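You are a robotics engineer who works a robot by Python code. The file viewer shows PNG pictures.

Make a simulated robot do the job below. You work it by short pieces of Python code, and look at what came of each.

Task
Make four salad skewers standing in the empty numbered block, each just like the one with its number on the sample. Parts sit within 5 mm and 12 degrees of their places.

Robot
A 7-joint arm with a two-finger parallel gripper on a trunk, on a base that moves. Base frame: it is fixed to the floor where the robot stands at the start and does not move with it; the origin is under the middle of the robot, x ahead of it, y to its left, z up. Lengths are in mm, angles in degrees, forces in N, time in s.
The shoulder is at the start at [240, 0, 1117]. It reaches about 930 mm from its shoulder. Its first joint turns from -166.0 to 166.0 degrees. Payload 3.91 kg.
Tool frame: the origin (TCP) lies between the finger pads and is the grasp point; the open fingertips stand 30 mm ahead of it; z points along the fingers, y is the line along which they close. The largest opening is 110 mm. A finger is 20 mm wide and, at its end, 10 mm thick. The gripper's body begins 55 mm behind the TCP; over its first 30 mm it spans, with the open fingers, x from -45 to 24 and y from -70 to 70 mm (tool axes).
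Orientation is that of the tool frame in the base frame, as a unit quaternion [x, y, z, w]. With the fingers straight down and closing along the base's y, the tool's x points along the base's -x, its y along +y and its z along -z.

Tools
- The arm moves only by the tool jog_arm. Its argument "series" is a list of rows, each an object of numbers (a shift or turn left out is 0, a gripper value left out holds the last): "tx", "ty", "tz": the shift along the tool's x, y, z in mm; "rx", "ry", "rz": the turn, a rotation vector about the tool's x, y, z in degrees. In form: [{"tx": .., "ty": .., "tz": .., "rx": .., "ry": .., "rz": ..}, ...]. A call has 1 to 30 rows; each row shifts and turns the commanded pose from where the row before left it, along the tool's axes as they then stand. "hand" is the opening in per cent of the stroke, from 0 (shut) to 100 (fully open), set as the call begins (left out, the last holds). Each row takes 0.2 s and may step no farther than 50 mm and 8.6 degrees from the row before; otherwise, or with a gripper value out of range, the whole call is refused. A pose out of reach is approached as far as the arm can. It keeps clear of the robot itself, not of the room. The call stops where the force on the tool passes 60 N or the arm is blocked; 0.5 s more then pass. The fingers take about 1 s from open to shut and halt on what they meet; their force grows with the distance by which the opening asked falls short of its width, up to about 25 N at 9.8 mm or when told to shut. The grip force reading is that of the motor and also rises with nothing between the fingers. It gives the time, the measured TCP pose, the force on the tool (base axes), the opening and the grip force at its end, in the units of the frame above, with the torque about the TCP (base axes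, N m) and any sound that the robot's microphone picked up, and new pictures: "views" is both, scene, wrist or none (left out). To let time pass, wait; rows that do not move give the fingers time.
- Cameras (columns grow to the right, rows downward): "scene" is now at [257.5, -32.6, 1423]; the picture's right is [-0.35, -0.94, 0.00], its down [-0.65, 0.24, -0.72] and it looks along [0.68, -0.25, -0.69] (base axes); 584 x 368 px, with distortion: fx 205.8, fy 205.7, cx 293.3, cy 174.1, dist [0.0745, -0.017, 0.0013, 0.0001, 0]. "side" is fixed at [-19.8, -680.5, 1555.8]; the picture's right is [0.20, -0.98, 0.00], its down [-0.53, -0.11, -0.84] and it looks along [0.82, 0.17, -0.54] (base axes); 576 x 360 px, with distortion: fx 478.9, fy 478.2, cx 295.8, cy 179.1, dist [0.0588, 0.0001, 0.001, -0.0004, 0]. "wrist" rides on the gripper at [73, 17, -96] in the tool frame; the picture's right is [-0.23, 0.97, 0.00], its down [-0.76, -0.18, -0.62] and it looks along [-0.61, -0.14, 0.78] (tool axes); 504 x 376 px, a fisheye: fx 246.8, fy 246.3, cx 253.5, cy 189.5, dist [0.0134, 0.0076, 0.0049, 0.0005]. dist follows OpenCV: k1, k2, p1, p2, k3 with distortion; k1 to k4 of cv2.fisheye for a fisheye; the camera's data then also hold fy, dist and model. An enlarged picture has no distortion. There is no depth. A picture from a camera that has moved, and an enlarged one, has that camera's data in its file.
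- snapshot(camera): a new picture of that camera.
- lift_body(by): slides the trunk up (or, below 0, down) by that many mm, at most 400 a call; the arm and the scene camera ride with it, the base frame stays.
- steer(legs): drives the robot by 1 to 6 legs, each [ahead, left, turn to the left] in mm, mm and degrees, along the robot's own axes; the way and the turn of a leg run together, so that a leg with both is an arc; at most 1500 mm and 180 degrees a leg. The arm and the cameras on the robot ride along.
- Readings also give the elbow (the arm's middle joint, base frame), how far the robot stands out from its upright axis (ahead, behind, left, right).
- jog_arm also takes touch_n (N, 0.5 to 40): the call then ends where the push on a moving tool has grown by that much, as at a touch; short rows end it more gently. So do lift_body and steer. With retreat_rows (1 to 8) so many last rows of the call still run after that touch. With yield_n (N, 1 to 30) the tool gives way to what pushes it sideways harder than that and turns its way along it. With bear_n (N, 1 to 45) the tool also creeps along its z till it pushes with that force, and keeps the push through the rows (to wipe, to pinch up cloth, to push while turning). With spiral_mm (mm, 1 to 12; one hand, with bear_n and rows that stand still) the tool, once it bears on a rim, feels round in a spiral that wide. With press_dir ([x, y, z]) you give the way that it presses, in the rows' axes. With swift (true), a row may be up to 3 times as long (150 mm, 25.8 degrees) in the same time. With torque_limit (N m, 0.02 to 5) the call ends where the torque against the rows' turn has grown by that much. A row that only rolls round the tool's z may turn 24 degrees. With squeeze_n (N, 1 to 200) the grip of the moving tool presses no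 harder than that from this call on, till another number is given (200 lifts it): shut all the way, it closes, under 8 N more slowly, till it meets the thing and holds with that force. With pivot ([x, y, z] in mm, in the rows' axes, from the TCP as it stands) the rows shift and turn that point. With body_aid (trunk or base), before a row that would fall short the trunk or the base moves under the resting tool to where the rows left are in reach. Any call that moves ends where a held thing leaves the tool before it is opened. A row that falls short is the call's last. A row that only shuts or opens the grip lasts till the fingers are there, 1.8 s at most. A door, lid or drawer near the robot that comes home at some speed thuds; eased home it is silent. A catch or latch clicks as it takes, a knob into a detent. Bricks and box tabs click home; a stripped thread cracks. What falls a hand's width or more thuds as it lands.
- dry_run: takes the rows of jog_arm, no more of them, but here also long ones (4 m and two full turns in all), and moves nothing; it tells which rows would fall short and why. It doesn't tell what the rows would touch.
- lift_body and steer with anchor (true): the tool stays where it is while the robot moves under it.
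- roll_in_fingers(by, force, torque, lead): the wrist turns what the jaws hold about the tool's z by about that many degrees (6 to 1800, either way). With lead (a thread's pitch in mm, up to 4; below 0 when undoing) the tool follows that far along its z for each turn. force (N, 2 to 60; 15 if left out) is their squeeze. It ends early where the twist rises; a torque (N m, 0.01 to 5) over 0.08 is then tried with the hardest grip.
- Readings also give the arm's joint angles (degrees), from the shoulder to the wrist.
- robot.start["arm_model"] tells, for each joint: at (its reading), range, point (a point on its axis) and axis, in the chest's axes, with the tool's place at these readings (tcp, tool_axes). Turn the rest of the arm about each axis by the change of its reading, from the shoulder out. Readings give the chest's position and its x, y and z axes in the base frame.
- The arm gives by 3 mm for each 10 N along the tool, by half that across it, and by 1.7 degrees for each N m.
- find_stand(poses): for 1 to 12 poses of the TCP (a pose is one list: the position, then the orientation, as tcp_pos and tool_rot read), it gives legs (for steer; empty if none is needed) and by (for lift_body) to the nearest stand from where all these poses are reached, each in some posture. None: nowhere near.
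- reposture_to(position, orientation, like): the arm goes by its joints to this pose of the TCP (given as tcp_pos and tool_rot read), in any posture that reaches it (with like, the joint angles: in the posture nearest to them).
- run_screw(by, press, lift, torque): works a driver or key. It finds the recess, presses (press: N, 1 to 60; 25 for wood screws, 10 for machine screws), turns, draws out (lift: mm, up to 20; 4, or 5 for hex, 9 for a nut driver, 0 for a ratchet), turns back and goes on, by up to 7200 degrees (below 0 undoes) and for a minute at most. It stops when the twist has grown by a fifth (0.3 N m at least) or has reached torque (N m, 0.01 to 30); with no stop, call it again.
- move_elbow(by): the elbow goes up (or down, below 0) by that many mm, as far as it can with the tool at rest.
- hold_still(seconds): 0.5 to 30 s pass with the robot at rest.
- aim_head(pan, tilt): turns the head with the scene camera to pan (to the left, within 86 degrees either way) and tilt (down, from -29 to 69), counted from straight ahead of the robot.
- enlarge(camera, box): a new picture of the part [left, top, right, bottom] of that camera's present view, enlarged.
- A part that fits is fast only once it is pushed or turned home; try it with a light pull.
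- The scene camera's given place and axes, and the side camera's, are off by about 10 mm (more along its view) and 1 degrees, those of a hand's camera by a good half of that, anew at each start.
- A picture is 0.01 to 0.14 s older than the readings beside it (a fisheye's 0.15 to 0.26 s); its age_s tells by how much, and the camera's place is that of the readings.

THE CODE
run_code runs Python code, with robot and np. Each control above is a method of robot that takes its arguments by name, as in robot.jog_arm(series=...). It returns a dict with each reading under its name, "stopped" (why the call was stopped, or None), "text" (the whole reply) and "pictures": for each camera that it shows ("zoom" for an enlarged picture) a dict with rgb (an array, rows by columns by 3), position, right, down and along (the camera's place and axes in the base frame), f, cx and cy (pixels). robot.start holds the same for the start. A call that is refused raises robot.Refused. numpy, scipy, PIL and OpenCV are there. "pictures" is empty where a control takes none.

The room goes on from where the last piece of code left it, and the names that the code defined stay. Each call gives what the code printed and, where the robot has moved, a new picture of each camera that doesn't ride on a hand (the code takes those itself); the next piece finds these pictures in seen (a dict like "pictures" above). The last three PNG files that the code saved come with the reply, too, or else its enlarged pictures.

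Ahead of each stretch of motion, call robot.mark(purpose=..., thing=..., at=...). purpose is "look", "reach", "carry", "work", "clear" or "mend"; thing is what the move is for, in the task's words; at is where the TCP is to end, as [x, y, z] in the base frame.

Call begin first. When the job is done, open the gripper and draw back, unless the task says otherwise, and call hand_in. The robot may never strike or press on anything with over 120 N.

Request:
begin()

```text
The code runs in /workdir/runs/start0.
time: 0.0
tcp_pos: [377.8, -392.9, 1133.4]
tool_rot: [0.0, 1.0, 0.0, 0.001]
contact_force: [0.4, 0.2, 0.4]
ft_torque: [0.02, -0.05, 0.03]
width: 109.9
finger_force: 0.1
joint angles: [7.3, 119.2, 74.8, 109.9, 57.5, 92.8, 58.0]
elbow: [544.3, -70.6, 1301.0]
trunk travel left (down, up): [-632.0, 50.0]
robot x, y, heading: [-1.6, 1.9, 0.1]
stands out: [621.0, 340.0, 340.0, 463.0]
chest position: [140.2, -0.6, 1117.1]
chest axes: [[1.0, 0.0, 0.0], [0.0, 1.0, 0.0], [0.0, 0.0, 1.0]]
head pan, tilt: [-20.4, 43.5]
at 0 s; pictures: scene, side
```

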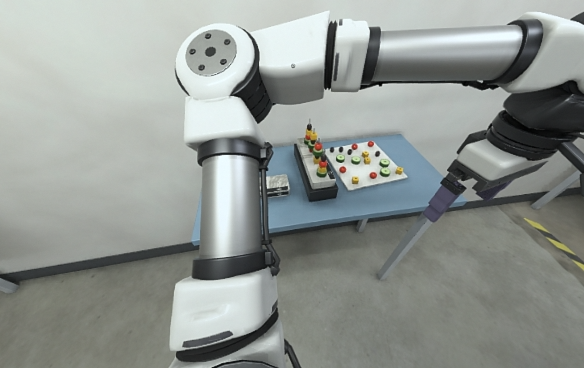

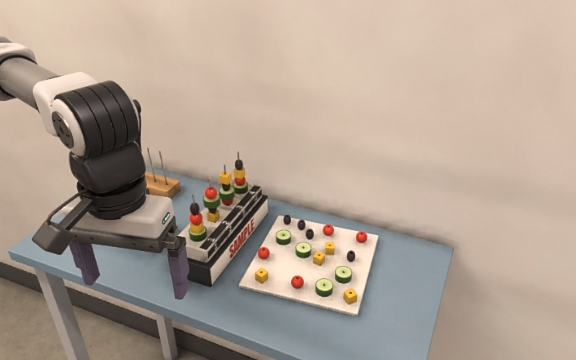

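```python
print({k:(v if k!='pictures' else list(v)) for k,v in robot.start.items()})
from PIL import Image
def save(p,name): Image.fromarray(p['rgb']).save(name)
r=robot.enlarge(camera='side',box=[130,130,290,300]); save(r['pictures']['zoom'],'a.png'); print(r['pictures']['zoom']['rgb'].shape)
r=robot.enlarge(camera='side',box=[230,200,390,320]); save(r['pictures']['zoom'],'b.png')
r=robot.enlarge(camera='scene',box=[250,110,420,220]); save(r['pictures']['zoom'],'c.png')
```

```text
{'stopped': None, 'text': 'time: 0.0\ntcp_pos: [377.8, -392.9, 1133.4]\ntool_rot: [0.0, 1.0, 0.0, 0.001]\ncontact_force: [0.4, 0.2, 0.4]\nft_torque: [0.02, -0.05, 0.03]\nwidth: 109.9\nfinger_force: 0.1\njoint angles: [7.3, 119.2, 74.8, 109.9, 57.5, 92.8, 58.0]\nelbow: [544.3, -70.6, 1301.0]\ntrunk travel left (down, up): [-632.0, 50.0]\nrobot x, y, heading: [-1.6, 1.9, 0.1]\nstands out: [621.0, 340.0, 340.0, 463.0]\nchest position: [140.2, -0.6, 1117.1]\nchest axes: [[1.0, 0.0, 0.0], [0.0, 1.0, 0.0], [0.0, 0.0, 1.0]]\nhead pan, tilt: [-20.4, 43.5]', 'time': 0.0, 'tcp_pos': [377.8, -392.9, 1133.4], 'tool_rot': [0.0, 1.0, 0.0, 0.001], 'contact_force': [0.4, 0.2, 0.4], 'ft_torque': [0.02, -0.05, 0.03], 'width': 109.9, 'finger_force': 0.1, 'joint angles': [7.3, 119.2, 74.8, 109.9, 57.5, 92.8, 58.0], 'elbow': [544.3, -70.6, 1301.0], 'trunk travel left (down, up)': [-632.0, 50.0], 'robot x, y, heading': [-1.6, 1.9, 0.1], 'stands out': [621.0, 340.0, 340.0, 463.0], 'chest position': [140.2, -0.6, 1117.1], 'chest axes': [[1.0, 0.0, 0.0], [0.0, 1.0, 0.0], [0.0, 0.0, 1.0]], 'head pan, tilt': [-20.4, 43.5], 'pictures': ['scene', 'wrist', 'side'], 'arm_model': {'at': [7.33, 119.21, 74.81, 109.89, 57.49, 92.81, 57.99], 'range': [[-164.0, 164.0], [-66.0, 124.0], [-147.0, 147.0], [2.0, 147.0], [-164.0, 164.0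], [-115.0, 115.0], [-172.0, 172.0]], 'point': [[100.0, 0.0, 100.0], [100.0, 0.0, 0.0], [193.5, -12.0, 52.7], [402.8, -73.3, 183.8], [367.5, -185.8, 208.3], [237.9, -393.1, 220.4], [237.9, -393.1, 150.4]], 'axis': [[0.0, 0.0, -1.0], [-0.1276, -0.9918, 0.0], [0.8657, -0.1114, 0.488], [0.4337, -0.32, -0.8423], [-0.5296, -0.8468, 0.0491], [0.8478, -0.5302, -0.0001], [-0.0002, 0.0, -1.0]], 'slides': [False, False, False, False, False, False, False], 'tcp': [237.9, -393.1, 15.4], 'tool_axes': [[-1.0, 0.0002, 0.0002], [0.0002, 1.0, 0.0], [-0.0002, 0.0, -1.0]]}}
(358, 576, 3)
at 0 s; pictures: a.png, b.png, c.png
```

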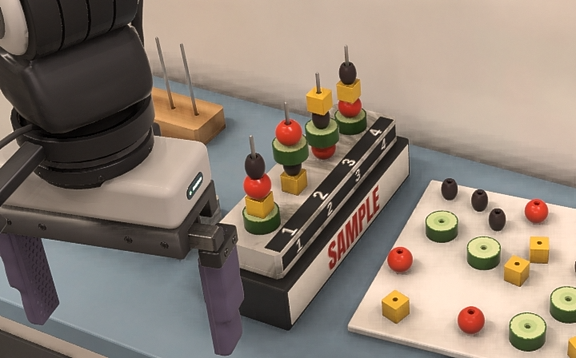

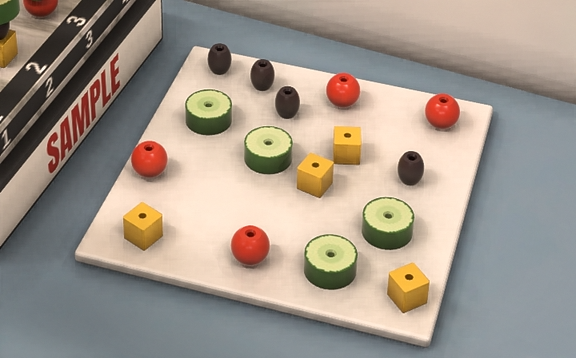

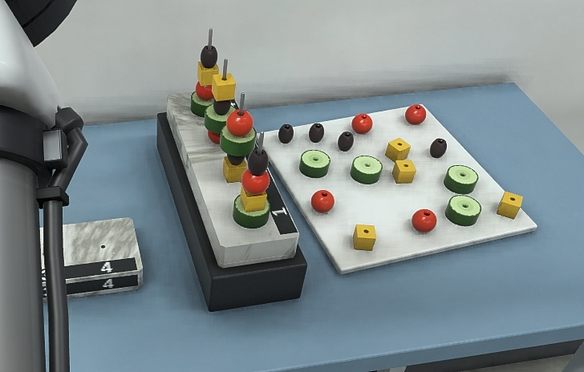

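```python
r=robot.enlarge(camera='side',box=[180,145,280,265]); save(r['pictures']['zoom'],'a.png'); print({k:v for k,v in r['pictures']['zoom'].items() if k!='rgb'})
r=robot.enlarge(camera='scene',box=[290,115,350,205]); save(r['pictures']['zoom'],'b.png'); print({k:v for k,v in r['pictures']['zoom'].items() if k!='rgb'})
save(robot.start['pictures']['wrist'],'c.png')
for c in ['scene','wrist','side']: print({k:v for k,v in robot.start['pictures'][c].items() if k!='rgb'})
```

```text
{'position': array([ -19.8, -680.5, 1555.8]), 'right': array([ 0.1982, -0.9802,  0.    ]), 'down': array([-0.5329, -0.1078, -0.8393]), 'along': array([ 0.8226,  0.1664, -0.5437]), 'f': 1431.1, 'cx': 483.8, 'cy': 102.0, 'age_s': 0.085}
{'position': array([ 257.5,  -32.6, 1423. ]), 'right': array([-0.3483, -0.9374,  0.    ]), 'down': array([-0.6457,  0.24  , -0.7249]), 'along': array([ 0.6795, -0.2525, -0.6888]), 'f': 853.6, 'cx': 181.8, 'cy': 244.2, 'age_s': 0.076}
{'position': array([ 257.5,  -32.6, 1423. ]), 'right': array([-0.3483, -0.9374,  0.    ]), 'down': array([-0.6457,  0.24  , -0.7249]), 'along': array([ 0.6795, -0.2525, -0.6888]), 'f': 205.8, 'cx': 293.3, 'cy': 174.1, 'fy': 205.7, 'dist': array([ 0.0745, -0.017 ,  0.0013,  0.0001,  0.    ]), 'model': 'radial', 'age_s': 0.076}
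{'position': array([ 306. , -376.9, 1228.9]), 'right': array([ 2.270e-01,  9.739e-01, -3.000e-04]), 'down': array([ 0.7604, -0.1771,  0.6249]), 'along': array([ 0.6085, -0.1421, -0.7807]), 'f': 246.8, 'cx': 253.5, 'cy': 189.5, 'fy': 246.3, 'dist': array([0.0134, 0.0076, 0.0049, 0.0005]), 'model': 'fisheye', 'age_s': 0.224}
{'position': array([ -19.8, -680.5, 1555.8]), 'right': array([ 0.1982, -0.9802,  0.    ]), 'down': array([-0.5329, -0.1078, -0.8393]), 'along': array([ 0.8226,  0.1664, -0.5437]), 'f': 478.9, 'cx': 295.8, 'cy': 179.1, 'fy': 478.2, 'dist': array([ 0.0588,  0.0001,  0.001 , -0.0004,  0.    ]), 'model': 'radial', 'age_s': 0.085}
at 0 s; pictures: a.png, b.png, c.png
```

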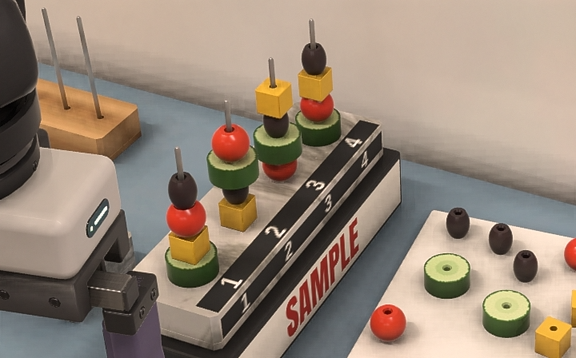

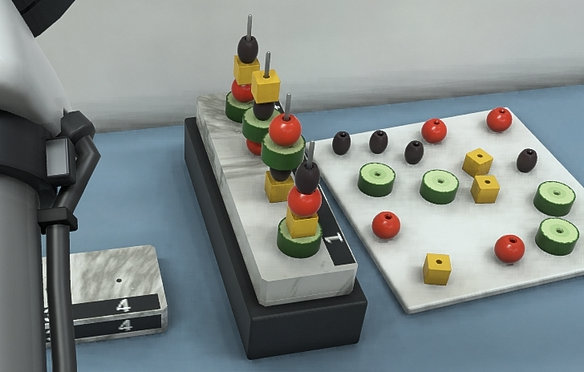

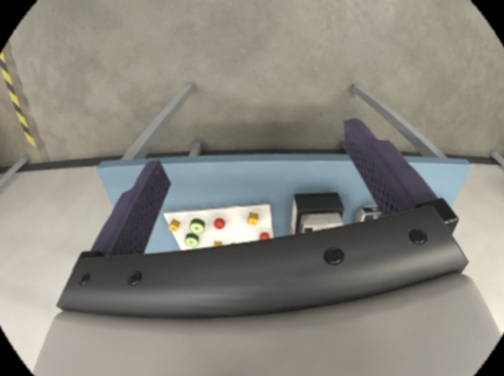

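```python
import cv2
from scipy.spatial.transform import Rotation as Rot
def ray(p,uv):
    uv=np.array(uv,float).reshape(-1,1,2)
    K=np.array([[p['f'],0,p['cx']],[0,p.get('fy',p['f']),p['cy']],[0,0,1.]])
    m=p.get('model')
    if m=='fisheye': n=cv2.fisheye.undistortPoints(uv,K,np.array(p['dist'],float).reshape(4,1))
    elif m=='radial': n=cv2.undistortPoints(uv,K,np.array(p['dist'],float))
    else: n=cv2.undistortPoints(uv,K,None)
    n=n.reshape(-1,2)
    d=n[:,:1]*p['right']+n[:,1:]*p['down']+p['along']
    d/=np.linalg.norm(d,axis=1,keepdims=True)
    return d if len(d)>1 else d[0]
def proj(p,X):
    X=np.array(X,float).reshape(-1,3)-p['position']
    c=np.stack([X@p['right'],X@p['down'],X@p['along']],1)
    K=np.array([[p['f'],0,p['cx']],[0,p.get('fy',p['f']),p['cy']],[0,0,1.]])
    m=p.get('model')
    if m=='fisheye': uv,_=cv2.fisheye.projectPoints(c.reshape(-1,1,3),np.zeros(3),np.zeros(3),K,np.array(p['dist'],float).reshape(4,1))
    else: uv,_=cv2.projectPoints(c,np.zeros(3),np.zeros(3),K,np.array(p['dist'],float) if m=='radial' else None)
    uv=uv.reshape(-1,2)
    return uv if len(uv)>1 else uv[0]
def tri(obs):
    A=np.zeros((3,3));b=np.zeros(3)
    for p,uv in obs:
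        d=ray(p,uv);M=np.eye(3)-np.outer(d,d);A+=M;b+=M@p['position']
    X=np.linalg.solve(A,b)
    return X.round(1),[round(float(np.linalg.norm(np.cross(X-p['position'],ray(p,uv)))),1) for p,uv in obs]
def onz(p,uv,z):
    d=ray(p,uv); return (p['position']+d*(z-p['position'][2])/d[2]).round(1)
def zoom(cam,box,name=None):
    p=robot.enlarge(camera=cam,box=box)['pictures']['zoom']
    if name: save(p,name)
    return p
np.set_printoptions(suppress=True,precision=2,linewidth=160)
S1=zoom('side',[230,200,390,320]); C1=zoom('scene',[250,110,420,220])
pairs={'tray_fl':((75,257),(341,272)),'tray_fr':((431,343),(537,228)),'tray_br':((492,104),(422,104)),
'ch1':((143,216),(365,231)),'ch2':((409,277),(511,197)),'to1':((250,245),(424,220)),'to2':((149,159),(322,201)),'to3':((343,90),(362,123)),'to4':((442,111),(415,114)),'ol4':((411,167),(438,147)),'cu1':((208,104),(315,158))}
for k,(a,b) in pairs.items(): print(k,tri([(S1,a),(C1,b)]))
S0=robot.start['pictures']['side'];C0=robot.start['pictures']['scene'];W0=robot.start['pictures']['wrist']
print(tri([(S0,(453,249)),(C0,(401,134))]))
```

```text
tray_fl (array([ 680.7, -418.6,  818. ]), [9.7, 9.7])
tray_fr (array([ 653.4, -673.3,  822. ]), [13.0, 13.0])
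tray_br (array([ 915.8, -697.9,  822.2]), [16.4, 16.4])
ch1 (array([ 707.8, -462.2,  842.1]), [10.9, 10.9])
ch2 (array([ 688. , -653.7,  846.7]), [14.8, 14.8])
to1 (array([ 701.7, -541.1,  837.2]), [12.2, 12.2])
to2 (array([ 777.8, -447.8,  833.1]), [11.6, 11.6])
to3 (array([ 893.6, -578.9,  834.2]), [15.6, 15.6])
to4 (array([ 884. , -659.4,  834.7]), [16.6, 16.6])
ol4 (array([ 810.2, -642.6,  836.2]), [15.2, 15.2])
cu1 (array([ 848. , -477.7,  837.3]), [13.5, 13.5])
(array([ 919.4, -874.2,  811.7]), [21.3, 21.3])
at 0 s; pictures: 007_zoom.png, 008_zoom.png
```

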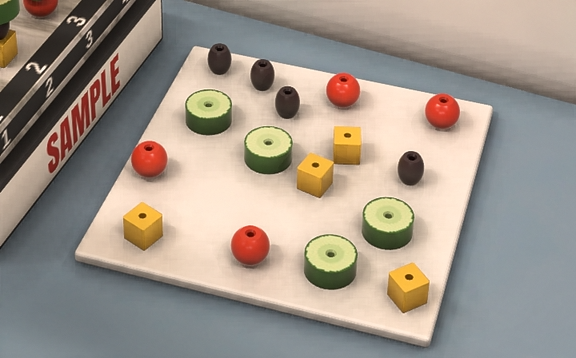

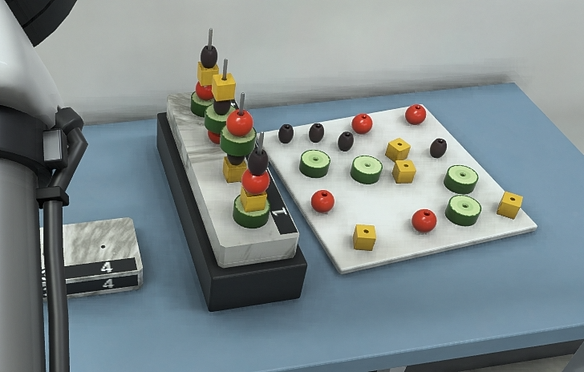

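```python
for n,uv in {'fl':(192,243),'fr':(466,201),'br':(401,134),'mid':(300,229)}.items(): print('scene',n,onz(C0,uv,810))
for n,uv in {'fl':(10,256),'br':(453,249),'right':(425,359),'front':(200,322),'picks':(163,186)}.items(): print('side',n,onz(S0,uv,810))
for n,uv in {'l':(100,162),'r':(468,160),'m':(280,155)}.items(): print('wrist',n,onz(W0,uv,810))
print('hole4',onz(C1,(103,246),830), 'blk corner',onz(C1,(143,288),810))
print('sample plinth',onz(C1,(210,310),810),onz(C1,(303,298),810))
Z1=zoom('side',[135,140,195,200],'a.png')
Z2=zoom('scene',[255,165,300,205],'b.png')
Z3=zoom('wrist',[150,170,400,260],'c.png')
```

```text
scene fl [678.7 150.5 810. ]
scene fr [ 508.2 -801.4  810. ]
scene br [ 953.5 -901.   810. ]
scene mid [ 603.3 -185.1  810. ]
side fl [668.4 116.2 810. ]
side br [ 888.1 -869.5  810. ]
side right [ 571. -798.  810.]
side front [ 568.9 -370.9  810. ]
side picks [1000.6  -96.2  810. ]
wrist l [ 475.8 -773.5  810. ]
wrist r [662.7 105.4 810. ]
wrist m [ 559.3 -382.4  810. ]
hole4 [ 816.9 -175.8  830. ] blk corner [ 755.8 -203.6  810. ]
sample plinth [ 699.6 -262.7  810. ] [ 678.8 -368.2  810. ]
at 0 s; pictures: a.png, b.png, c.png
```

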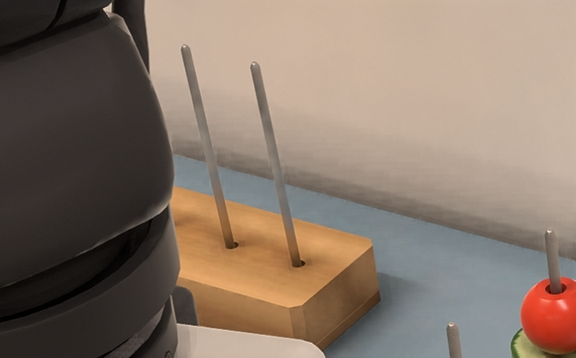

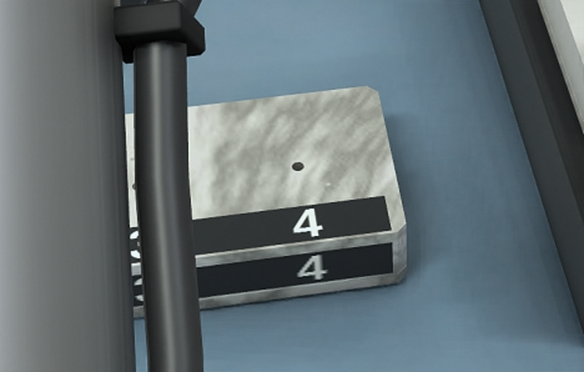

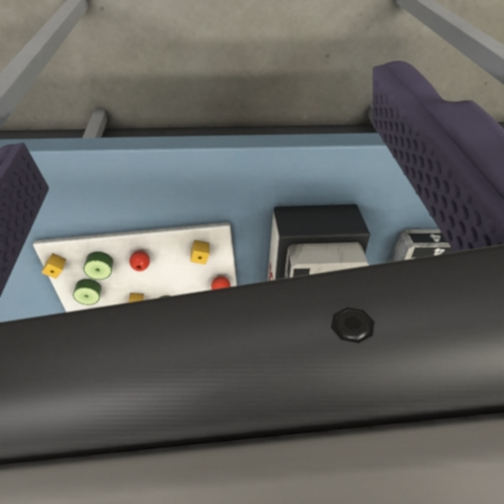

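```python
robot.mark(purpose='reach',thing='skewer picks',at=[481,-627,1133])
r=robot.steer(legs=[[201,-150,-11]]); print(r['text'])
W1=robot.snapshot(camera='wrist')['pictures']['wrist']; save(W1,'w.png')
```

```text
time: 2.1
tcp_pos: [483.8, -626.1, 1131.9]
tool_rot: [0.096, 0.995, 0.0, 0.0]
contact_force: [0.2, -0.5, 0.1]
ft_torque: [0.01, 0.03, 0.01]
width: 109.9
finger_force: 0.1
joint angles: [7.3, 119.2, 74.8, 109.9, 57.5, 92.8, 58.0]
elbow: [705.8, -342.5, 1298.9]
trunk travel left (down, up): [-632.0, 50.0]
robot x, y, heading: [186.2, -169.2, -11.1]
stands out: [622.0, 340.0, 340.0, 463.0]
chest position: [324.6, -196.0, 1116.5]
chest axes: [[0.9817, -0.1903, -0.0004], [0.1903, 0.9817, 0.0002], [0.0004, -0.0002, 1.0]]
head pan, tilt: [-20.4, 43.5]
at 2 s; pictures: scene, side, w.png
```

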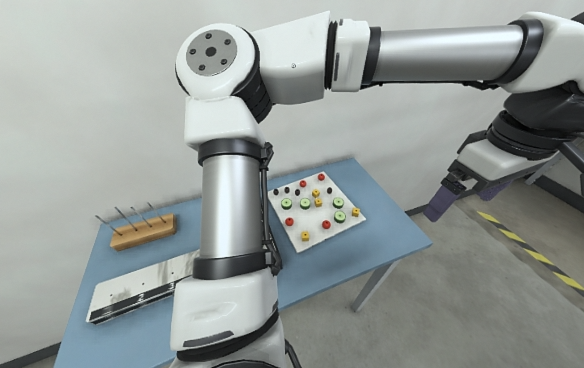

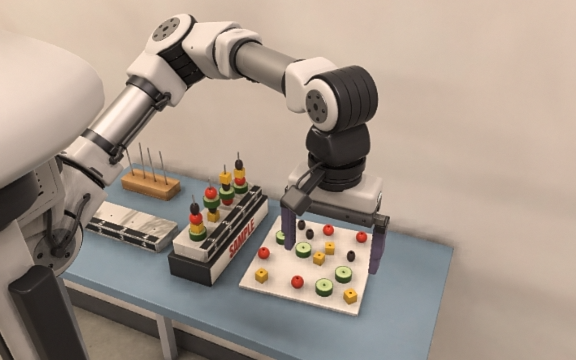

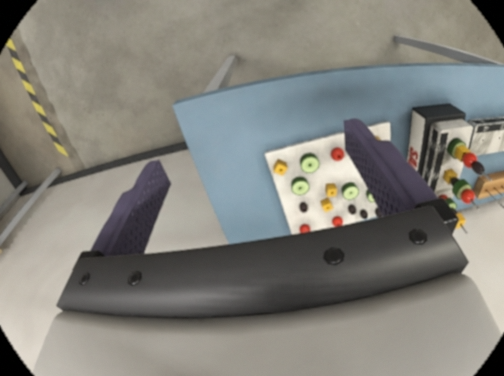

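```python
R1=r
S2=zoom('side',[85,135,195,255],'a.png')
C2=zoom('scene',[80,195,200,330],'b.png')
C3=zoom('scene',[262,165,372,260],'c.png')
C2full=seen['scene']
```

```text
at 2 s; pictures: a.png, b.png, c.png
```

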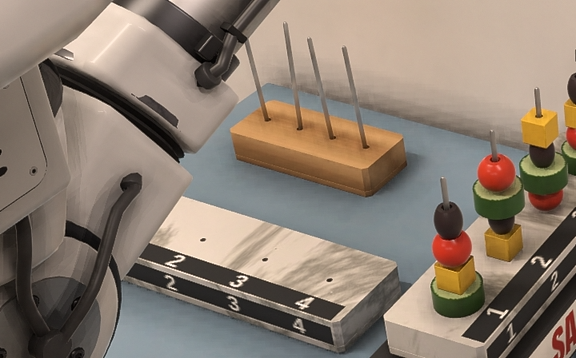

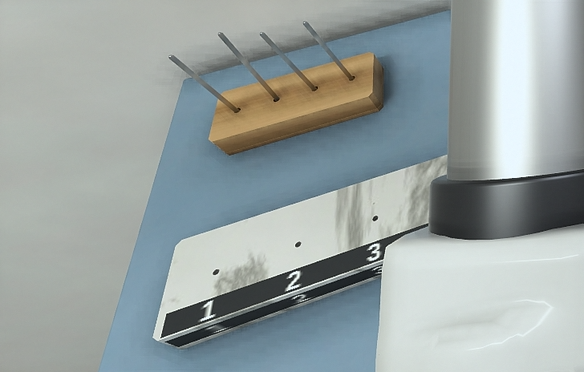

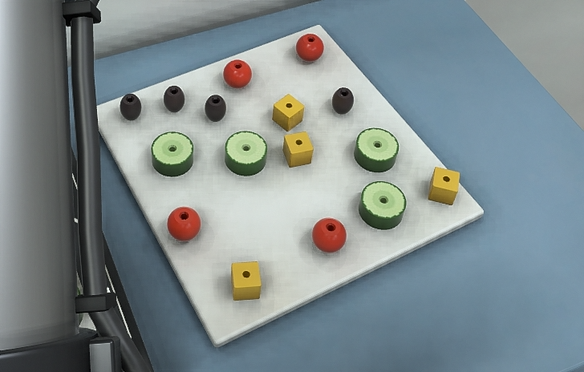

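```python
W1a=zoom('wrist',[265,140,385,240],'a.png'); print({k:v for k,v in W1a.items() if k!='rgb'}); print({k:v for k,v in W1.items() if k!='rgb'})
W1b=zoom('wrist',[400,95,504,230],'b.png')
W1c=zoom('wrist',[335,105,445,225],'c.png')
```

```text
{'position': array([ 416.3, -596.6, 1227.6]), 'right': array([ 0.41,  0.91, -0.  ]), 'down': array([ 0.71, -0.32,  0.62]), 'along': array([ 0.57, -0.26, -0.78]), 'f': 918.0, 'cx': -42.8, 'cy': 249.4, 'age_s': 0.231}
{'position': array([ 416.3, -596.6, 1227.6]), 'right': array([ 0.41,  0.91, -0.  ]), 'down': array([ 0.71, -0.32,  0.62]), 'along': array([ 0.57, -0.26, -0.78]), 'f': 246.8, 'cx': 253.5, 'cy': 189.5, 'fy': 246.3, 'dist': array([0.01, 0.01, 0.  , 0.  ]), 'model': 'fisheye', 'age_s': 0.231}
at 2 s; pictures: a.png, b.png, c.png
```

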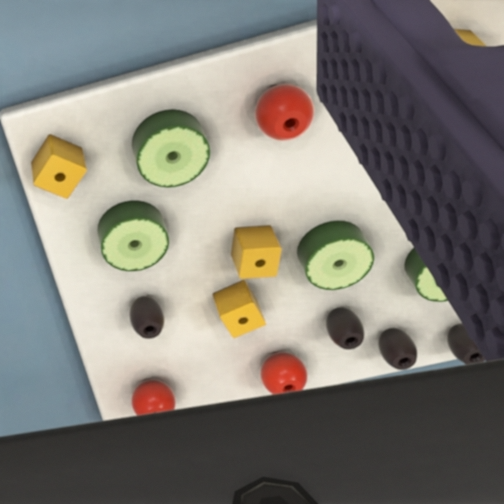

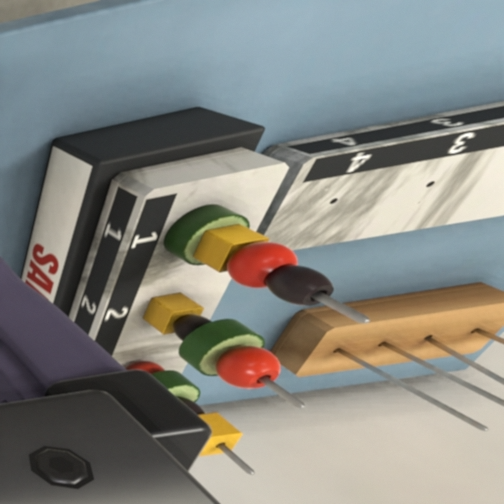

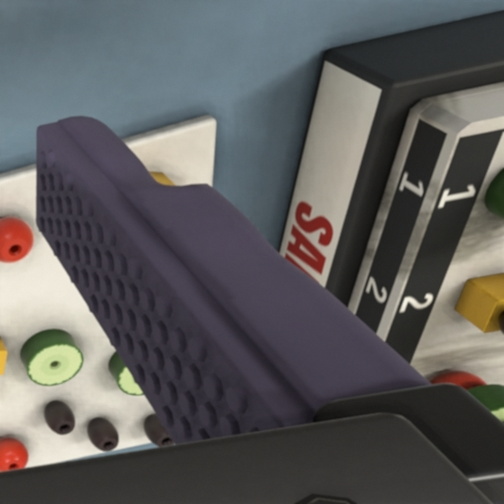

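```python
from PIL import ImageDraw
from scipy.optimize import least_squares
def dark(p,uv,r=6,it=4):
    g=cv2.GaussianBlur(p['rgb'].astype(np.float32),(0,0),0.7); g=g[...,0]*.5+g[...,1]*.5
    uv=np.array(uv,float); H,Wd=g.shape
    yy,xx=np.mgrid[0:H,0:Wd]
    for _ in range(it):
        d=np.hypot(xx-uv[0],yy-uv[1]); m=d<=r; ring=(d>r*0.85)&(d<=r*1.15)
        lo=g[m].min(); hi=np.median(g[ring]); 
        w=np.clip((hi-0.3*(hi-lo)-g)/(0.35*(hi-lo)+1e-6),0,1)*m
        if w.sum()<1e-6: break
        uv=np.array([(w*xx).sum(),(w*yy).sum()])/w.sum()
    return uv
def show(p,pts,name,sc=2):
    im=Image.fromarray(p['rgb']).resize((p['rgb'].shape[1]*sc,p['rgb'].shape[0]*sc),Image.BICUBIC); d=ImageDraw.Draw(im)
    for k,uv in pts.items():
        x,y=(np.array(uv)+.5)*sc-.5
        d.line([x-4,y,x+4,y],fill=(0,255,255)); d.line([x,y-4,x,y+4],fill=(0,255,255)); d.text((x+6,y+4),str(k),fill=(0,0,255))
    im.save(name)
OBS=[]  # cam, posekey, pic, name, uv, sigma(px)
def add(cam,key,p,pts,r=None,sig=0.7,name=None):
    out={}
    for k,uv in pts.items():
        uv=dark(p,uv,r) if r else np.array(uv,float)
        out[k]=uv
        OBS.append((cam,key,{a:b for a,b in p.items() if a!='rgb'},k,uv,sig))
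    if name: show(p,out,name)
    return out
add('scene','c2',C3,dict(O1=(130,99),O2=(174,91),O3=(215,100),O4=(343,93),T1=(329,227),T2=(182,216),T3=(237,66),T4=(310,40),H1=(246,274),H2=(446,179),H3=(299,142),H4=(289,105),K1=(172,149),K2=(245,148),K3=(377,145),K4=(383,200)),r=5,name='a.png')
add('side','s',S1,dict(O1=(219,48),O2=(262,64),O3=(288,91),O4=(412,156),T1=(250,234),T2=(148,148),T3=(343,79),T4=(443,99),H1=(143,216),H2=(409,277),H3=(315,165),H4=(347,136),K1=(208,104),K2=(268,142),K3=(388,215),K4=(331,254)),r=5,name='b.png')
add('scene','c1',C1,dict(T1=(425,213),T2=(323,194),T3=(363,117),T4=(416,107),H1=(365,231),H2=(513,197),H3=(404,166),H4=(399,144),K1=(315,158),K2=(367,165),K3=(461,174),K4=(465,204),B4=(103,246)),r=4)
add('wrist','w1',W1a,dict(H2=(60,177),K4=(173,156),T1=(291,123),K3=(134,243),H3=(260,263),H4=(243,320),K2=(339,263),O4=(149,329),O3=(351,341),O2=(404,361),T3=(287,386)),r=7,name='c.png')
add('wrist','w1',W1b,dict(B4=(334,201),B3=(430,184)),r=6,sig=1.5)
add('scene','c2',C2,dict(B1=(216,272),B2=(298,244),B3=(375,218)),r=5)
add('side','s',S2,dict(B2=(203,240),B3=(265,259),B4=(329,280)),r=5)
add('scene','c1',Z2,dict(B4=(298,166)),r=9,sig=1.5)
add('wrist','w0',Z3,dict(K4=(98,267),K3=(87,294),H1=(201,255),T1=(140,265),H2=(52,269)),r=3,sig=1)
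```

```text
at 2 s; pictures: a.png, b.png, c.png
```

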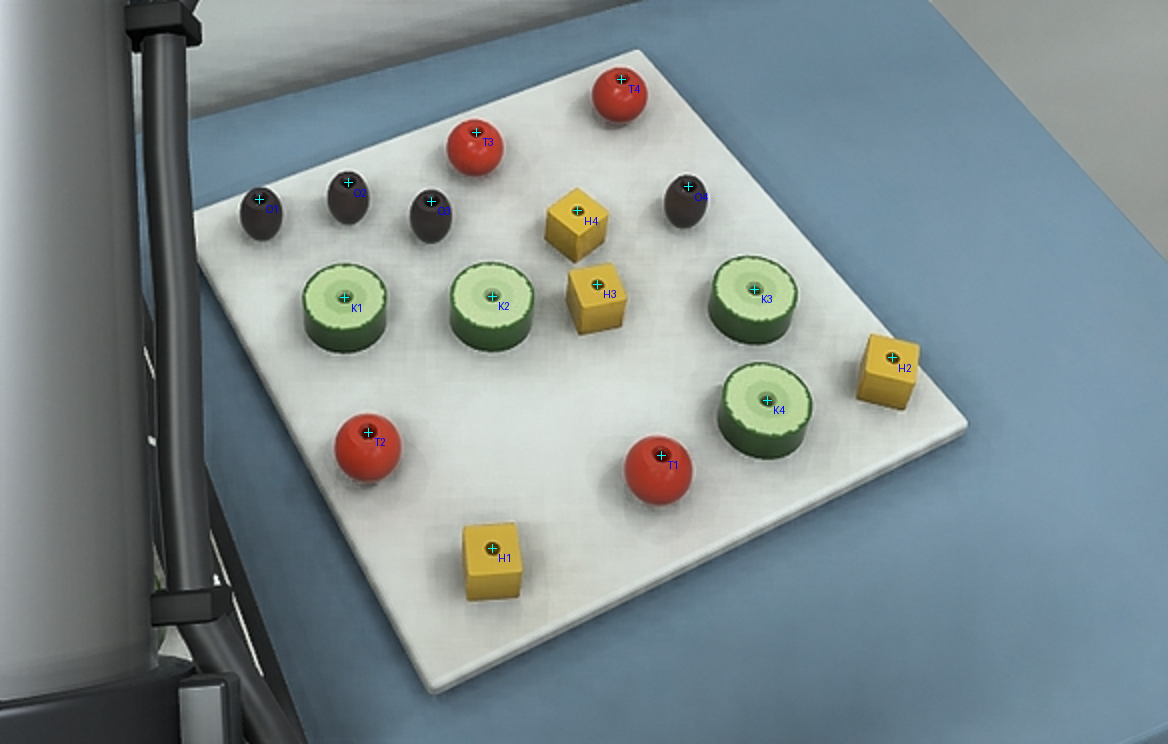

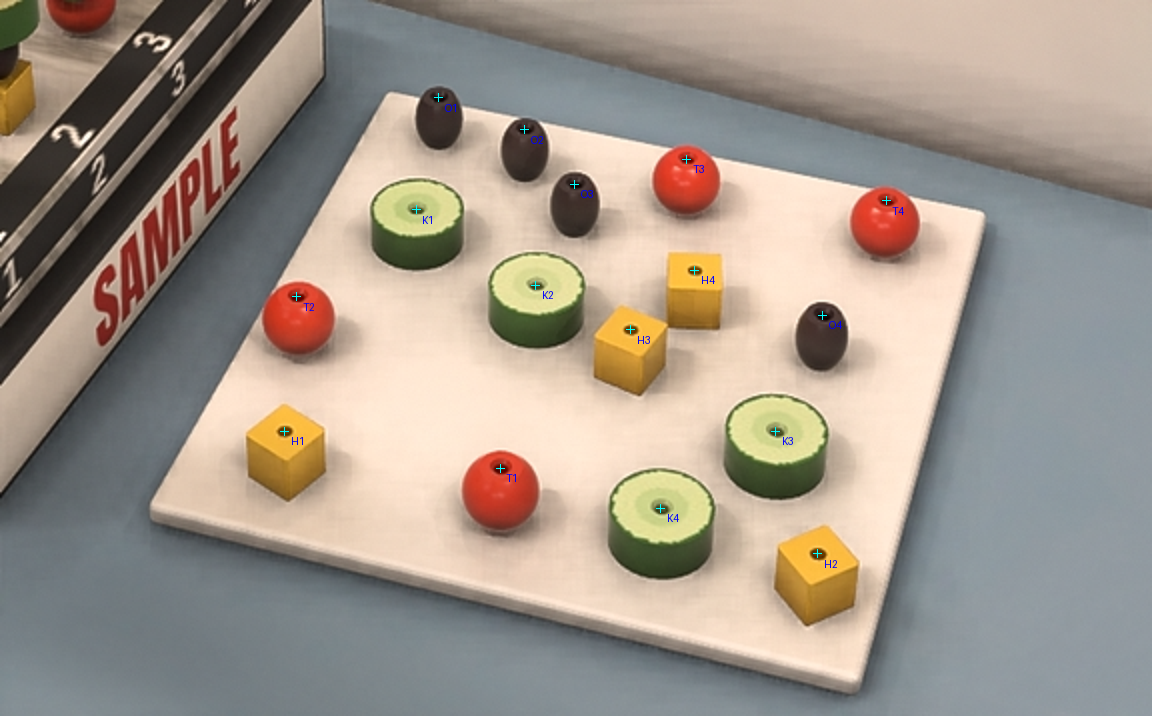

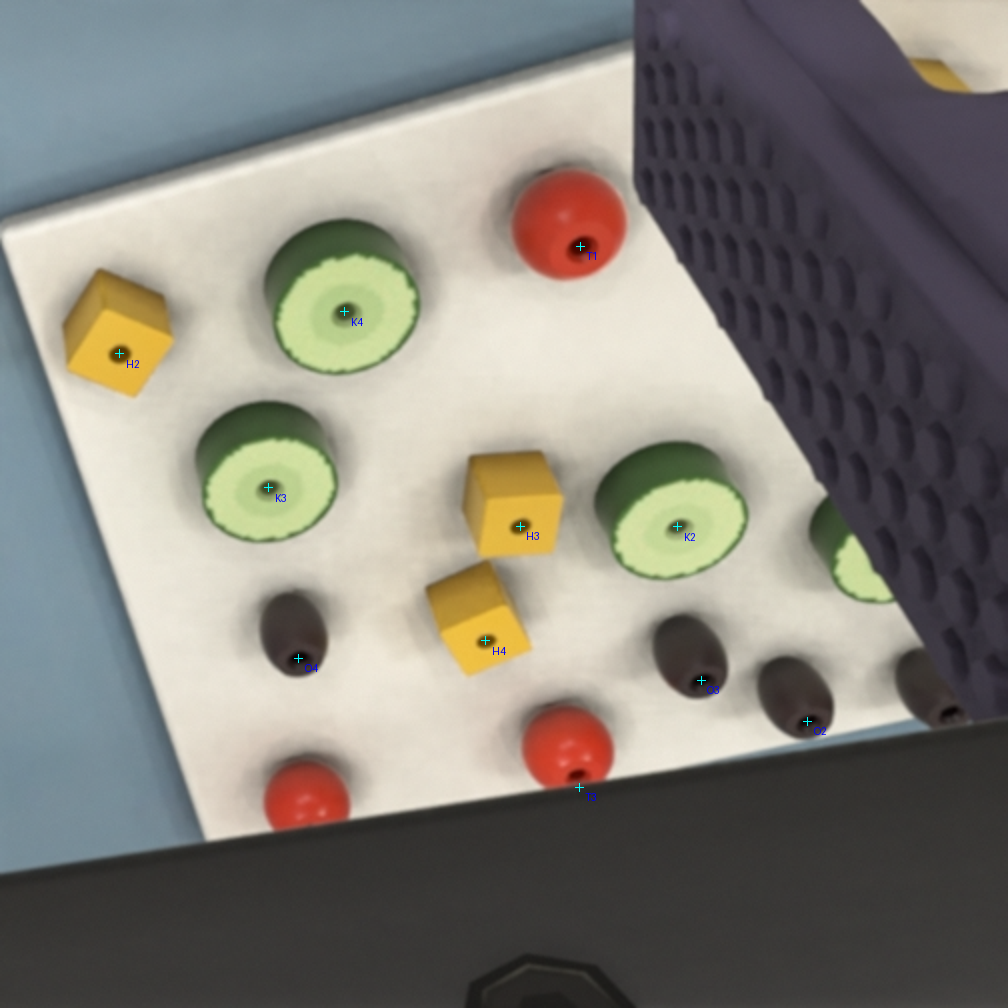

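```python
OBS=[o for o in OBS if not(o[1]=='w1' and o[3] in('T3','O2','O3','O4'))]
add('side','s',S2,dict(Pb1=(267,119),Pb2=(299,128),Pb3=(332,137),Pb4=(365,146),Pt2=(286,24),Pt3=(310,39),Pt4=(345,48),St1=(443,178),St2=(492,131),St3=(537,89)),sig=1.2)
add('scene','c2',C2,dict(Pb1=(238,110),Pb2=(277,99),Pb3=(315,88),Pb4=(352,77),Pt1=(170,57),Pt2=(220,34),Pt3=(262,34),Pt4=(305,23)),sig=1.2)
add('wrist','w1',W1b,dict(Pb4=(340,352),Pb3=(385,344),Pb2=(431,338),Pb1=(478,331),Pt4=(485,428),St1=(366,320),St2=(302,405),St3=(252,471)),sig=2)
add('scene','c1',C1,dict(St1=(263,133),St2=(244,94),St3=(226,60),St4=(211,30)),sig=1.2)
def camR(p): 
    M=np.stack([p['right'],p['down'],p['along']],1); u,s,vt=np.linalg.svd(M); return u@vt
CAL={c:np.zeros(6) for c in('scene','side','wrist')}; PT={}; PZ={}
def corr(p,cam,key=None,cal=None,pz=None):
    cal=CAL[cam] if cal is None else cal
    R=camR(p); pos=p['position']+R@cal[3:]; R=R@Rot.from_rotvec(np.radians(cal[:3])).as_matrix()
    if pz is None and key in PZ: pz=PZ[key]
    if pz is not None: R=Rot.from_rotvec(np.radians(pz[:3])).as_matrix()@R; pos=pos+pz[3:]
    q=dict(p); q.update(position=pos,right=R[:,0],down=R[:,1],along=R[:,2]); return q
EXTRA=[]
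def BA(verbose=True,sp=0.4,sr=0.06):
    names=sorted({o[3] for o in OBS if len({q[1] for q in OBS if q[3]==o[3]})>1})
    obs=[o for o in OBS if o[3] in names]
    keys=sorted({o[1] for o in obs if o[0]!='side'}); cams=['scene','side','wrist']
    for n in names:
        if n not in PT: PT[n]=tri([(corr(o[2],o[0]),o[4]) for o in obs if o[3]==n])[0]
    R0=np.array([camR(o[2]) for o in obs]); P0=np.array([o[2]['position'] for o in obs])
    d=np.array([ray(o[2],o[4]) for o in obs]); dc=np.einsum('nji,nj->ni',R0,d); n0=dc[:,:2]/dc[:,2:]
    wt=np.array([o[2]['f']/o[5] for o in obs])
    ci=np.array([cams.index(o[0]) for o in obs]); ki=np.array([keys.index(o[1]) if o[1] in keys else len(keys) for o in obs]); pi=np.array([names.index(o[3]) for o in obs])
    nk=len(keys)
    def un(x): return x[:18].reshape(3,6),x[18:18+6*nk].reshape(nk,6),x[18+6*nk:].reshape(-1,3)
    pri=np.array([[1,1,1,8,8,12],[1,1,1,8,8,12],[.6,.6,.6,4,4,6]])
    def f(x,raw=False):
        c,k,X=un(x); k2=np.vstack([k,np.zeros(6)])
        Rc=Rot.from_rotvec(np.radians(c[:,:3])).as_matrix(); Rk=Rot.from_rotvec(np.radians(k2[:,:3])).as_matrix()
        R=Rk[ki]@R0@Rc[ci]; P=P0+np.einsum('nij,nj->ni',R0,c[ci,3:])+k2[ki,3:]
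        v=np.einsum('nji,nj->ni',R,X[pi]-P); e=(v[:,:2]/v[:,2:]-n0)*wt[:,None]
        if raw: return e
        e=e/np.sqrt(np.sqrt(1+(e**2).sum(1,keepdims=True)/6))
        ex=[g(dict(zip(names,X)),dict(zip(cams,c))) for g in EXTRA]
        return np.concatenate([e.ravel(),(c/pri).ravel(),(k/np.array([sr]*3+[sp]*3)).ravel()]+ex)
    x0=np.concatenate([np.concatenate([CAL[c] for c in cams])]+[PZ.get(k,np.zeros(6)) for k in keys]+[PT[n] for n in names])
    s=least_squares(f,x0,method='lm')
    c,k,X=un(s.x); sd=np.sqrt(np.diag(np.linalg.inv(s.jac.T@s.jac))); cs,ks,Xs=un(sd)
    for i,n in enumerate(cams): CAL[n]=c[i]
    for i,n in enumerate(keys): PZ[n]=k[i]
    for i,n in enumerate(names): PT[n]=X[i]
    e=f(s.x,True)
    if verbose:
        for i,n in enumerate(cams): print(n,c[i],'+-',cs[i])
        for i,n in enumerate(keys): print(n,k[i])
        print('rms',np.sqrt((e**2).mean()),[(o[1],o[3],ee.round(1)) for o,ee in zip(obs,e) if np.linalg.norm(ee)>3])
        if verbose>1 or verbose is True:
            for i,n in enumerate(names): print(n,X[i].round(1),Xs[i].round(1))
BA()
```

```text
scene [-0.91  0.93  1.15  6.88  0.19 21.85] +- [0.36 0.34 0.28 4.59 4.16 5.37]
side [ 0.48 -0.22 -0.37 -2.67  2.94  0.1 ] +- [0.38 0.32 0.19 4.18 4.87 4.49]
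wrist [ 0.26  0.53  0.22  2.84  0.79 -5.4 ] +- [0.35 0.33 0.26 3.36 3.35 4.93]
c1 [-0.   -0.02  0.    0.05  0.03  0.06]
c2 [ 0.01  0.03 -0.01 -0.05 -0.04 -0.08]
w0 [ 0.01  0.03 -0.01 -0.11 -0.01 -0.11]
w1 [-0.01 -0.03  0.01  0.12  0.01  0.13]
rms 0.1794318331378355 []
B2 [795.2 -59.8 860. ] [7.2 6.9 6.5]
B3 [ 782.1 -120.8  859.7] [7.  6.5 6.1]
B4 [ 768.3 -182.4  859.9] [6.8 5.9 5.7]
H1 [ 685.6 -459.3  855.7] [6.1 4.9 5.6]
H2 [ 667.3 -646.3  854.9] [6.  4.4 5.8]
H3 [ 762.3 -568.   855.6] [6.5 4.9 5.9]
H4 [ 799.6 -585.8  855.8] [6.6 5.  6. ]
K1 [ 817.3 -475.5  851.9] [6.8 5.3 6. ]
K2 [ 784.4 -528.9  851. ] [6.6 5.1 5.9]
K3 [ 726.6 -625.5  850.5] [6.3 4.7 5.9]
K4 [ 681.5 -592.1  850.4] [6.1 4.6 5.7]
O1 [ 880.5 -470.1  858.2] [7.2 5.6 6.2]
O2 [ 867.2 -508.   858.3] [7.1 5.4 6.2]
O3 [ 838.  -533.5  857.9] [6.9 5.3 6.1]
O4 [ 782.9 -635.3  857.3] [6.6 4.9 6. ]
Pb1 [969.8 -25.5 863.1] [8.4 7.7 7.2]
Pb2 [962.8 -60.2 862.5] [8.3 7.5 7.1]
Pb3 [955.7 -95.2 862.2] [8.2 7.3 7.1]
Pb4 [ 948.6 -130.4  862.2] [8.1 7.1 7. ]
Pt2 [974.1 -59.8 962.1] [9.  7.5 7.5]
Pt3 [952.4 -93.  962.6] [8.5 7.2 7.2]
Pt4 [ 943.2 -128.9  963.6] [7.6 6.8 6.6]
St1 [ 702.2 -321.6 1019.3] [5.8 5.1 5.3]
St2 [ 762.6 -333.2 1019.7] [6.1 5.2 5.5]
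St3 [ 824.3 -344.3 1019.2] [6.4 5.4 5.7]
T1 [ 681.7 -536.5  857.6] [6.1 4.7 5.6]
T2 [ 751.5 -446.1  858.7] [6.4 5.2 5.8]
T3 [ 861.2 -573.5  858.9] [7.  5.3 6.2]
T4 [ 852.4 -651.9  858.3] [7.  5.1 6.2]
at 2 s; pictures: none, as the robot has not moved
```

```python
a=np.radians(-11.1); U=np.array([np.cos(a),np.sin(a),0]); V=np.array([-np.sin(a),np.cos(a),0]); Zv=np.array([0,0,1.])
def uvz(X): X=np.array(X); return np.array([X@U,X@V,X[2]]).round(1)
def B(u,v,z): return u*U+v*V+z*Zv
c2=corr(C2,'scene','c2'); c0=corr(C0,'scene','c1'); s0=corr(S0,'side'); w1=corr(W1,'wrist','w1'); w0=corr(W0,'wrist','w0'); cf=corr(C2full,'scene','c2')
print('table back',[uvz(onz(c2,q,828)) for q in [(183,80),(450,10)]],uvz(onz(s0,(453,249),828)))
print('wall at floor',[uvz(onz(c0,q,0)) for q in [(100,272),(20,286),(170,258),(500,207)]],[uvz(onz(s0,q,0)) for q in [(20,292),(100,320)]],[uvz(onz(w0,q,0)) for q in [(30,160),(80,158)]])
for n in PT: print(n,uvz(PT[n]))
AM=robot.start['arm_model']
def FK(q,chest,Rc):
    R=np.eye(3);t=np.zeros(3);pts=[]
    for i in range(7):
        ax=np.array(AM['axis'][i]);ax=ax/np.linalg.norm(ax);p=np.array(AM['point'][i]); pts.append(R@p+t)
        Ri=Rot.from_rotvec(ax*np.radians(q[i]-AM['at'][i])).as_matrix()
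        t=R@(p-Ri@p)+t;R=R@Ri
    return chest+Rc@(R@np.array(AM['tcp'])+t),Rc@R@np.array(AM['tool_axes']).T,[chest+Rc@p for p in pts]
print(FK(R1['joint angles'],np.array(R1['chest position']),np.array(R1['chest axes']).T))
zoom('side',[275,110,400,280],'a.png');
```

```text
table back [array([1053.3,  247.3,  828. ]), array([1046.7,  -42.5,  828. ])] [1027.8 -674.   828. ]
wall at floor [array([1047.4, 1116.8,    0. ]), array([1056.9, 1536.8,    0. ]), array([1048.7,  714.3,    0. ]), array([ 1004.9, -1808.4,     0. ])] [array([1051.9, 1018.3,    0. ]), array([1058. ,  593.1,    0. ])] [array([  990.8, -2024.5,     0. ]), array([ 1028.3, -1490.3,     0. ])]
B2 [791.9  94.4 860. ]
B3 [790.7  32.  859.7]
B4 [789.  -31.1 859.9]
H1 [ 761.2 -318.7  855.7]
H2 [ 779.2 -505.8  854.9]
H3 [ 857.4 -410.6  855.6]
H4 [ 897.4 -420.9  855.8]
K1 [ 893.6 -309.2  851.9]
K2 [ 871.6 -368.   851. ]
K3 [ 833.4 -473.9  850.5]
K4 [ 782.7 -449.8  850.4]
O1 [ 954.6 -291.8  858.2]
O2 [ 948.8 -331.5  858.3]
O3 [ 925.  -362.2  857.9]
O4 [ 890.5 -472.7  857.3]
Pb1 [956.5 161.7 863.1]
Pb2 [956.4 126.3 862.5]
Pb3 [956.1  90.5 862.2]
Pb4 [956.   54.7 862.2]
Pt2 [967.3 128.9 962.1]
Pt3 [952.5  92.1 962.6]
Pt4 [950.3  55.1 963.6]
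St1 [ 750.9 -180.4 1019.3]
St2 [ 812.5 -180.2 1019.7]
St3 [ 875.2 -179.2 1019.2]
T1 [ 772.2 -395.2  857.6]
T2 [ 823.4 -293.1  858.7]
T3 [ 955.5 -397.   858.9]
T4 [ 961.9 -475.6  858.3]
(array([ 483.5 , -627.16, 1131.72]), array([[-0.98,  0.19, -0.  ],
       [ 0.19,  0.98, -0.  ],
       [ 0.  , -0.  , -1.  ]]), [array([ 422.81, -215.05, 1216.46]), array([ 422.77, -215.03, 1116.46]), array([ 512.32, -244.57, 1169.1 ]), array([ 706.25, -344.51, 1300.08]), array([ 650.23, -448.25, 1324.58]), array([ 483.61, -627.15, 1336.72]), array([ 483.57, -627.15, 1266.72])])
at 2 s; pictures: a.png
```

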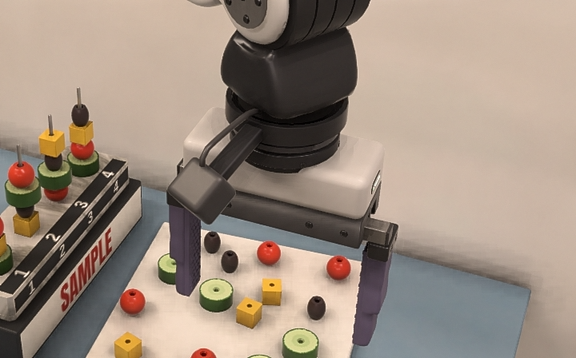

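```python
from scipy.spatial.transform import Slerp
from scipy.interpolate import PchipInterpolator
def Rd(yaw=0,tilt=0):
    # fingers down, yaw (deg, CCW) from table axes; tilt about tool y
    R0=np.stack([-U,V,-Zv],1)
    return Rot.from_rotvec([0,0,np.radians(yaw)]).as_matrix()@R0@Rot.from_rotvec([0,np.radians(tilt),0]).as_matrix()
LAST=R1
def meas(r=None):
    r=r or LAST
    return np.array(r['tcp_pos']),Rot.from_quat(r['tool_rot']).as_matrix()
CMD=list(meas())
def mkrows(poses,start=None):
    p,R=start or CMD; rows=[]
    for q,Q in poses:
        t=R.T@(q-p); w=np.degrees(Rot.from_matrix(R.T@Q).as_rotvec())
        rows.append(dict(zip(['tx','ty','tz','rx','ry','rz'],[round(float(x),3) for x in list(t)+list(w)]))); p,R=q,Q
    return rows
def path(wps,step=42,astep=7,n=None,ease=True,start=None):
    st=start or CMD
    P=np.array([st[0]]+[w[0] for w in wps]); Rs=Rot.from_matrix([st[1]]+[w[1] for w in wps])
    seg=np.maximum(np.maximum(np.linalg.norm(np.diff(P,axis=0),axis=1)/step,np.degrees((Rs[:-1].inv()*Rs[1:]).magnitude())/astep),1e-3)
    s=np.concatenate([[0],np.cumsum(seg)]); f=PchipInterpolator(s,P) if len(P)>2 else (lambda x:P[0]+np.outer(x,P[1]-P[0])/s[-1]); sl=Slerp(s,Rs)
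    n=n or int(np.ceil(s[-1]))+(1 if ease and s[-1]>1.5 else 0)
    while True:
        w=np.ones(n)
        if ease and n>=3: w[0]=.55;w[-1]=.4
        ss=np.minimum(np.cumsum(w)/w.sum()*s[-1],s[-1])
        poses=list(zip(f(ss),sl(ss).as_matrix())); rows=mkrows(poses,st)
        if all(np.linalg.norm([r['tx'],r['ty'],r['tz']])<49.5 and np.linalg.norm([r['rx'],r['ry'],r['rz']])<8.5 for r in rows): return poses,rows
        n+=1
def rep(r):
    p,R=meas(r); e=np.degrees(Rot.from_matrix(CMD[1].T@R).as_rotvec())
    print('t',r['time'],'uvz',uvz(p),'meas-cmd',uvz(p-CMD[0]),e.round(2),'F',r['contact_force'],'w',r['width'],r['finger_force'],'stop',r['stopped'],'q',r['joint angles'])
    for l in r['text'].split('\n'):
        if l.split(':')[0] not in('time','tcp_pos','tool_rot','contact_force','ft_torque','width','finger_force','joint angles','elbow','trunk travel left (down, up)','robot x, y, heading','stands out','chest position','chest axes','head pan, tilt'): print('   >',l)
def go(wps,hand=None,step=42,astep=7,n=None,ease=True,hold=0,**kw):
    global LAST
    poses,rows=path(wps,step,astep,n,ease); rows+=[{}]*hold
    if hand is not None: kw['hand']=float(np.clip(hand/110*100,0,100))
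    r=robot.jog_arm(series=rows,**kw); LAST=r
    CMD[:]=poses[-1]
    rep(r)
    if r['stopped']: CMD[:]=meas(r)
    return r
def dry(wps,start=None):
    print(robot.dry_run(series=path(wps,start=start)[1])['text'])
dry([(B(720,-310,1100),Rd()),(B(800,-20,1090),Rd()),(B(950,55,1020),Rd())])
robot.mark(purpose='reach',thing='skewer pick',at=B(950,55,950).round().tolist())
go([(B(725,-330,1095),Rd())],hand=60)
W2=robot.snapshot(camera='wrist')['pictures']['wrist']; save(W2,'w.png')
```

```text
every row is in reach
t 3.9 uvz [ 724.  -331.2 1095.2] meas-cmd [-1.  -1.2  0.2] [ 0.11 -0.01  0.04] F [0.7, 0.0, -0.2] w 59.6 0.0 stop None q [-30.1, 103.2, 64.6, 127.6, 63.7, 100.9, 77.0]
   > joints allow a turn about the tool's z of: [100.0, -260.0]
at 4 s; pictures: scene, side, w.png
```

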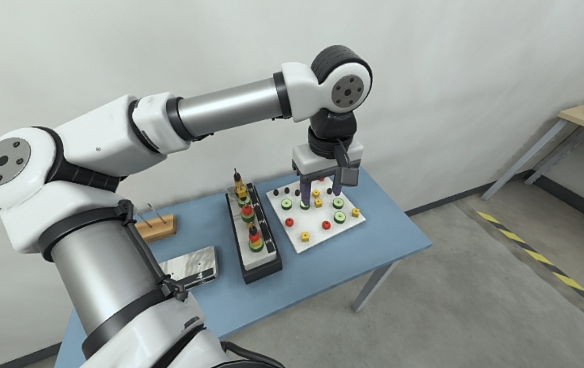

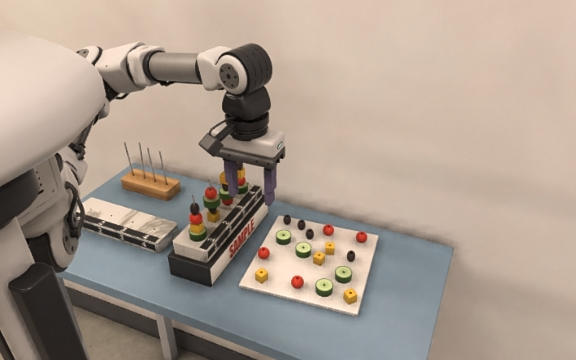

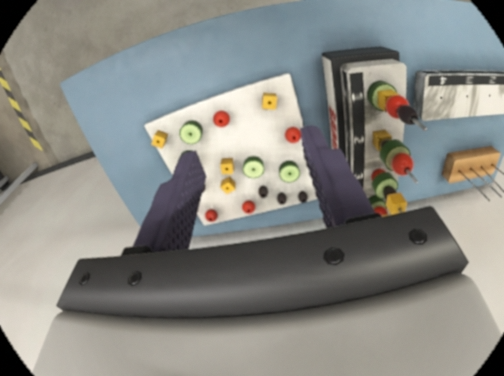

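```python
def zat(cam,full,X,half=30,name=None):
    uv=proj(corr(full,cam),X); H,Wd=full['rgb'].shape[:2]
    if not(3<uv[0]<Wd-3 and 3<uv[1]<H-3): return None
    l=int(np.clip(uv[0]-half,0,Wd-2*half)); t=int(np.clip(uv[1]-half,0,H-2*half))
    return zoom(cam,[l,t,l+2*half,t+2*half],name)
def montage(tiles,name,cols=6,sz=190):
    rows=(len(tiles)+cols-1)//cols; im=Image.new('RGB',(cols*sz,rows*sz))
    for i,(lab,p,marks,c,h) in enumerate(tiles):
        s=sz/(2*h); M=np.array([[s,0,sz/2-s*c[0]],[0,s,sz/2-s*c[1]]])
        t=Image.fromarray(cv2.warpAffine(p['rgb'],M,(sz,sz),flags=cv2.INTER_CUBIC)); d=ImageDraw.Draw(t)
        for m,col in zip(marks,[(0,255,255),(255,0,255),(255,255,0),(0,255,0)]):
            x,y=M@np.array([m[0],m[1],1]); d.line([x-4,y,x+4,y],fill=col); d.line([x,y-4,x,y+4],fill=col)
        d.text((2,2),lab,fill=(0,0,255)); im.paste(t,((i%cols)*sz,(i//cols)*sz))
    im.save(name)
def autoholes(cam,key,full,names,name,half=30,rmm=4.5):
    tiles=[];out=[]
    for n in names:
        p=zat(cam,full,PT[n],half)
        if p is None: continue
        q=corr(p,cam); g=proj(q,PT[n]); sc=p['f']/((PT[n]-q['position'])@q['along'])
        uv=dark(p,g,rmm*sc,6); tiles.append((n,p,[uv,g],uv,14*sc))
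        out.append((cam,key,{a:b for a,b in p.items() if a!='rgb'},n,uv,max(0.5,0.12*sc)))
    montage(tiles,name); return out
o=autoholes('wrist','w2',W2,['H1','H2','H3','H4','K1','K2','K4','T1','T2','T3','T4','O1','O2','O3','B4','B3','Pb4','Pb3'],'a.png')
W2s=zoom('wrist',[355,75,440,160],'b.png')
C4full=seen['scene']
C4=zoom('scene',[215,160,290,270],'c.png')
```

```text
at 4 s; pictures: a.png, b.png, c.png
```

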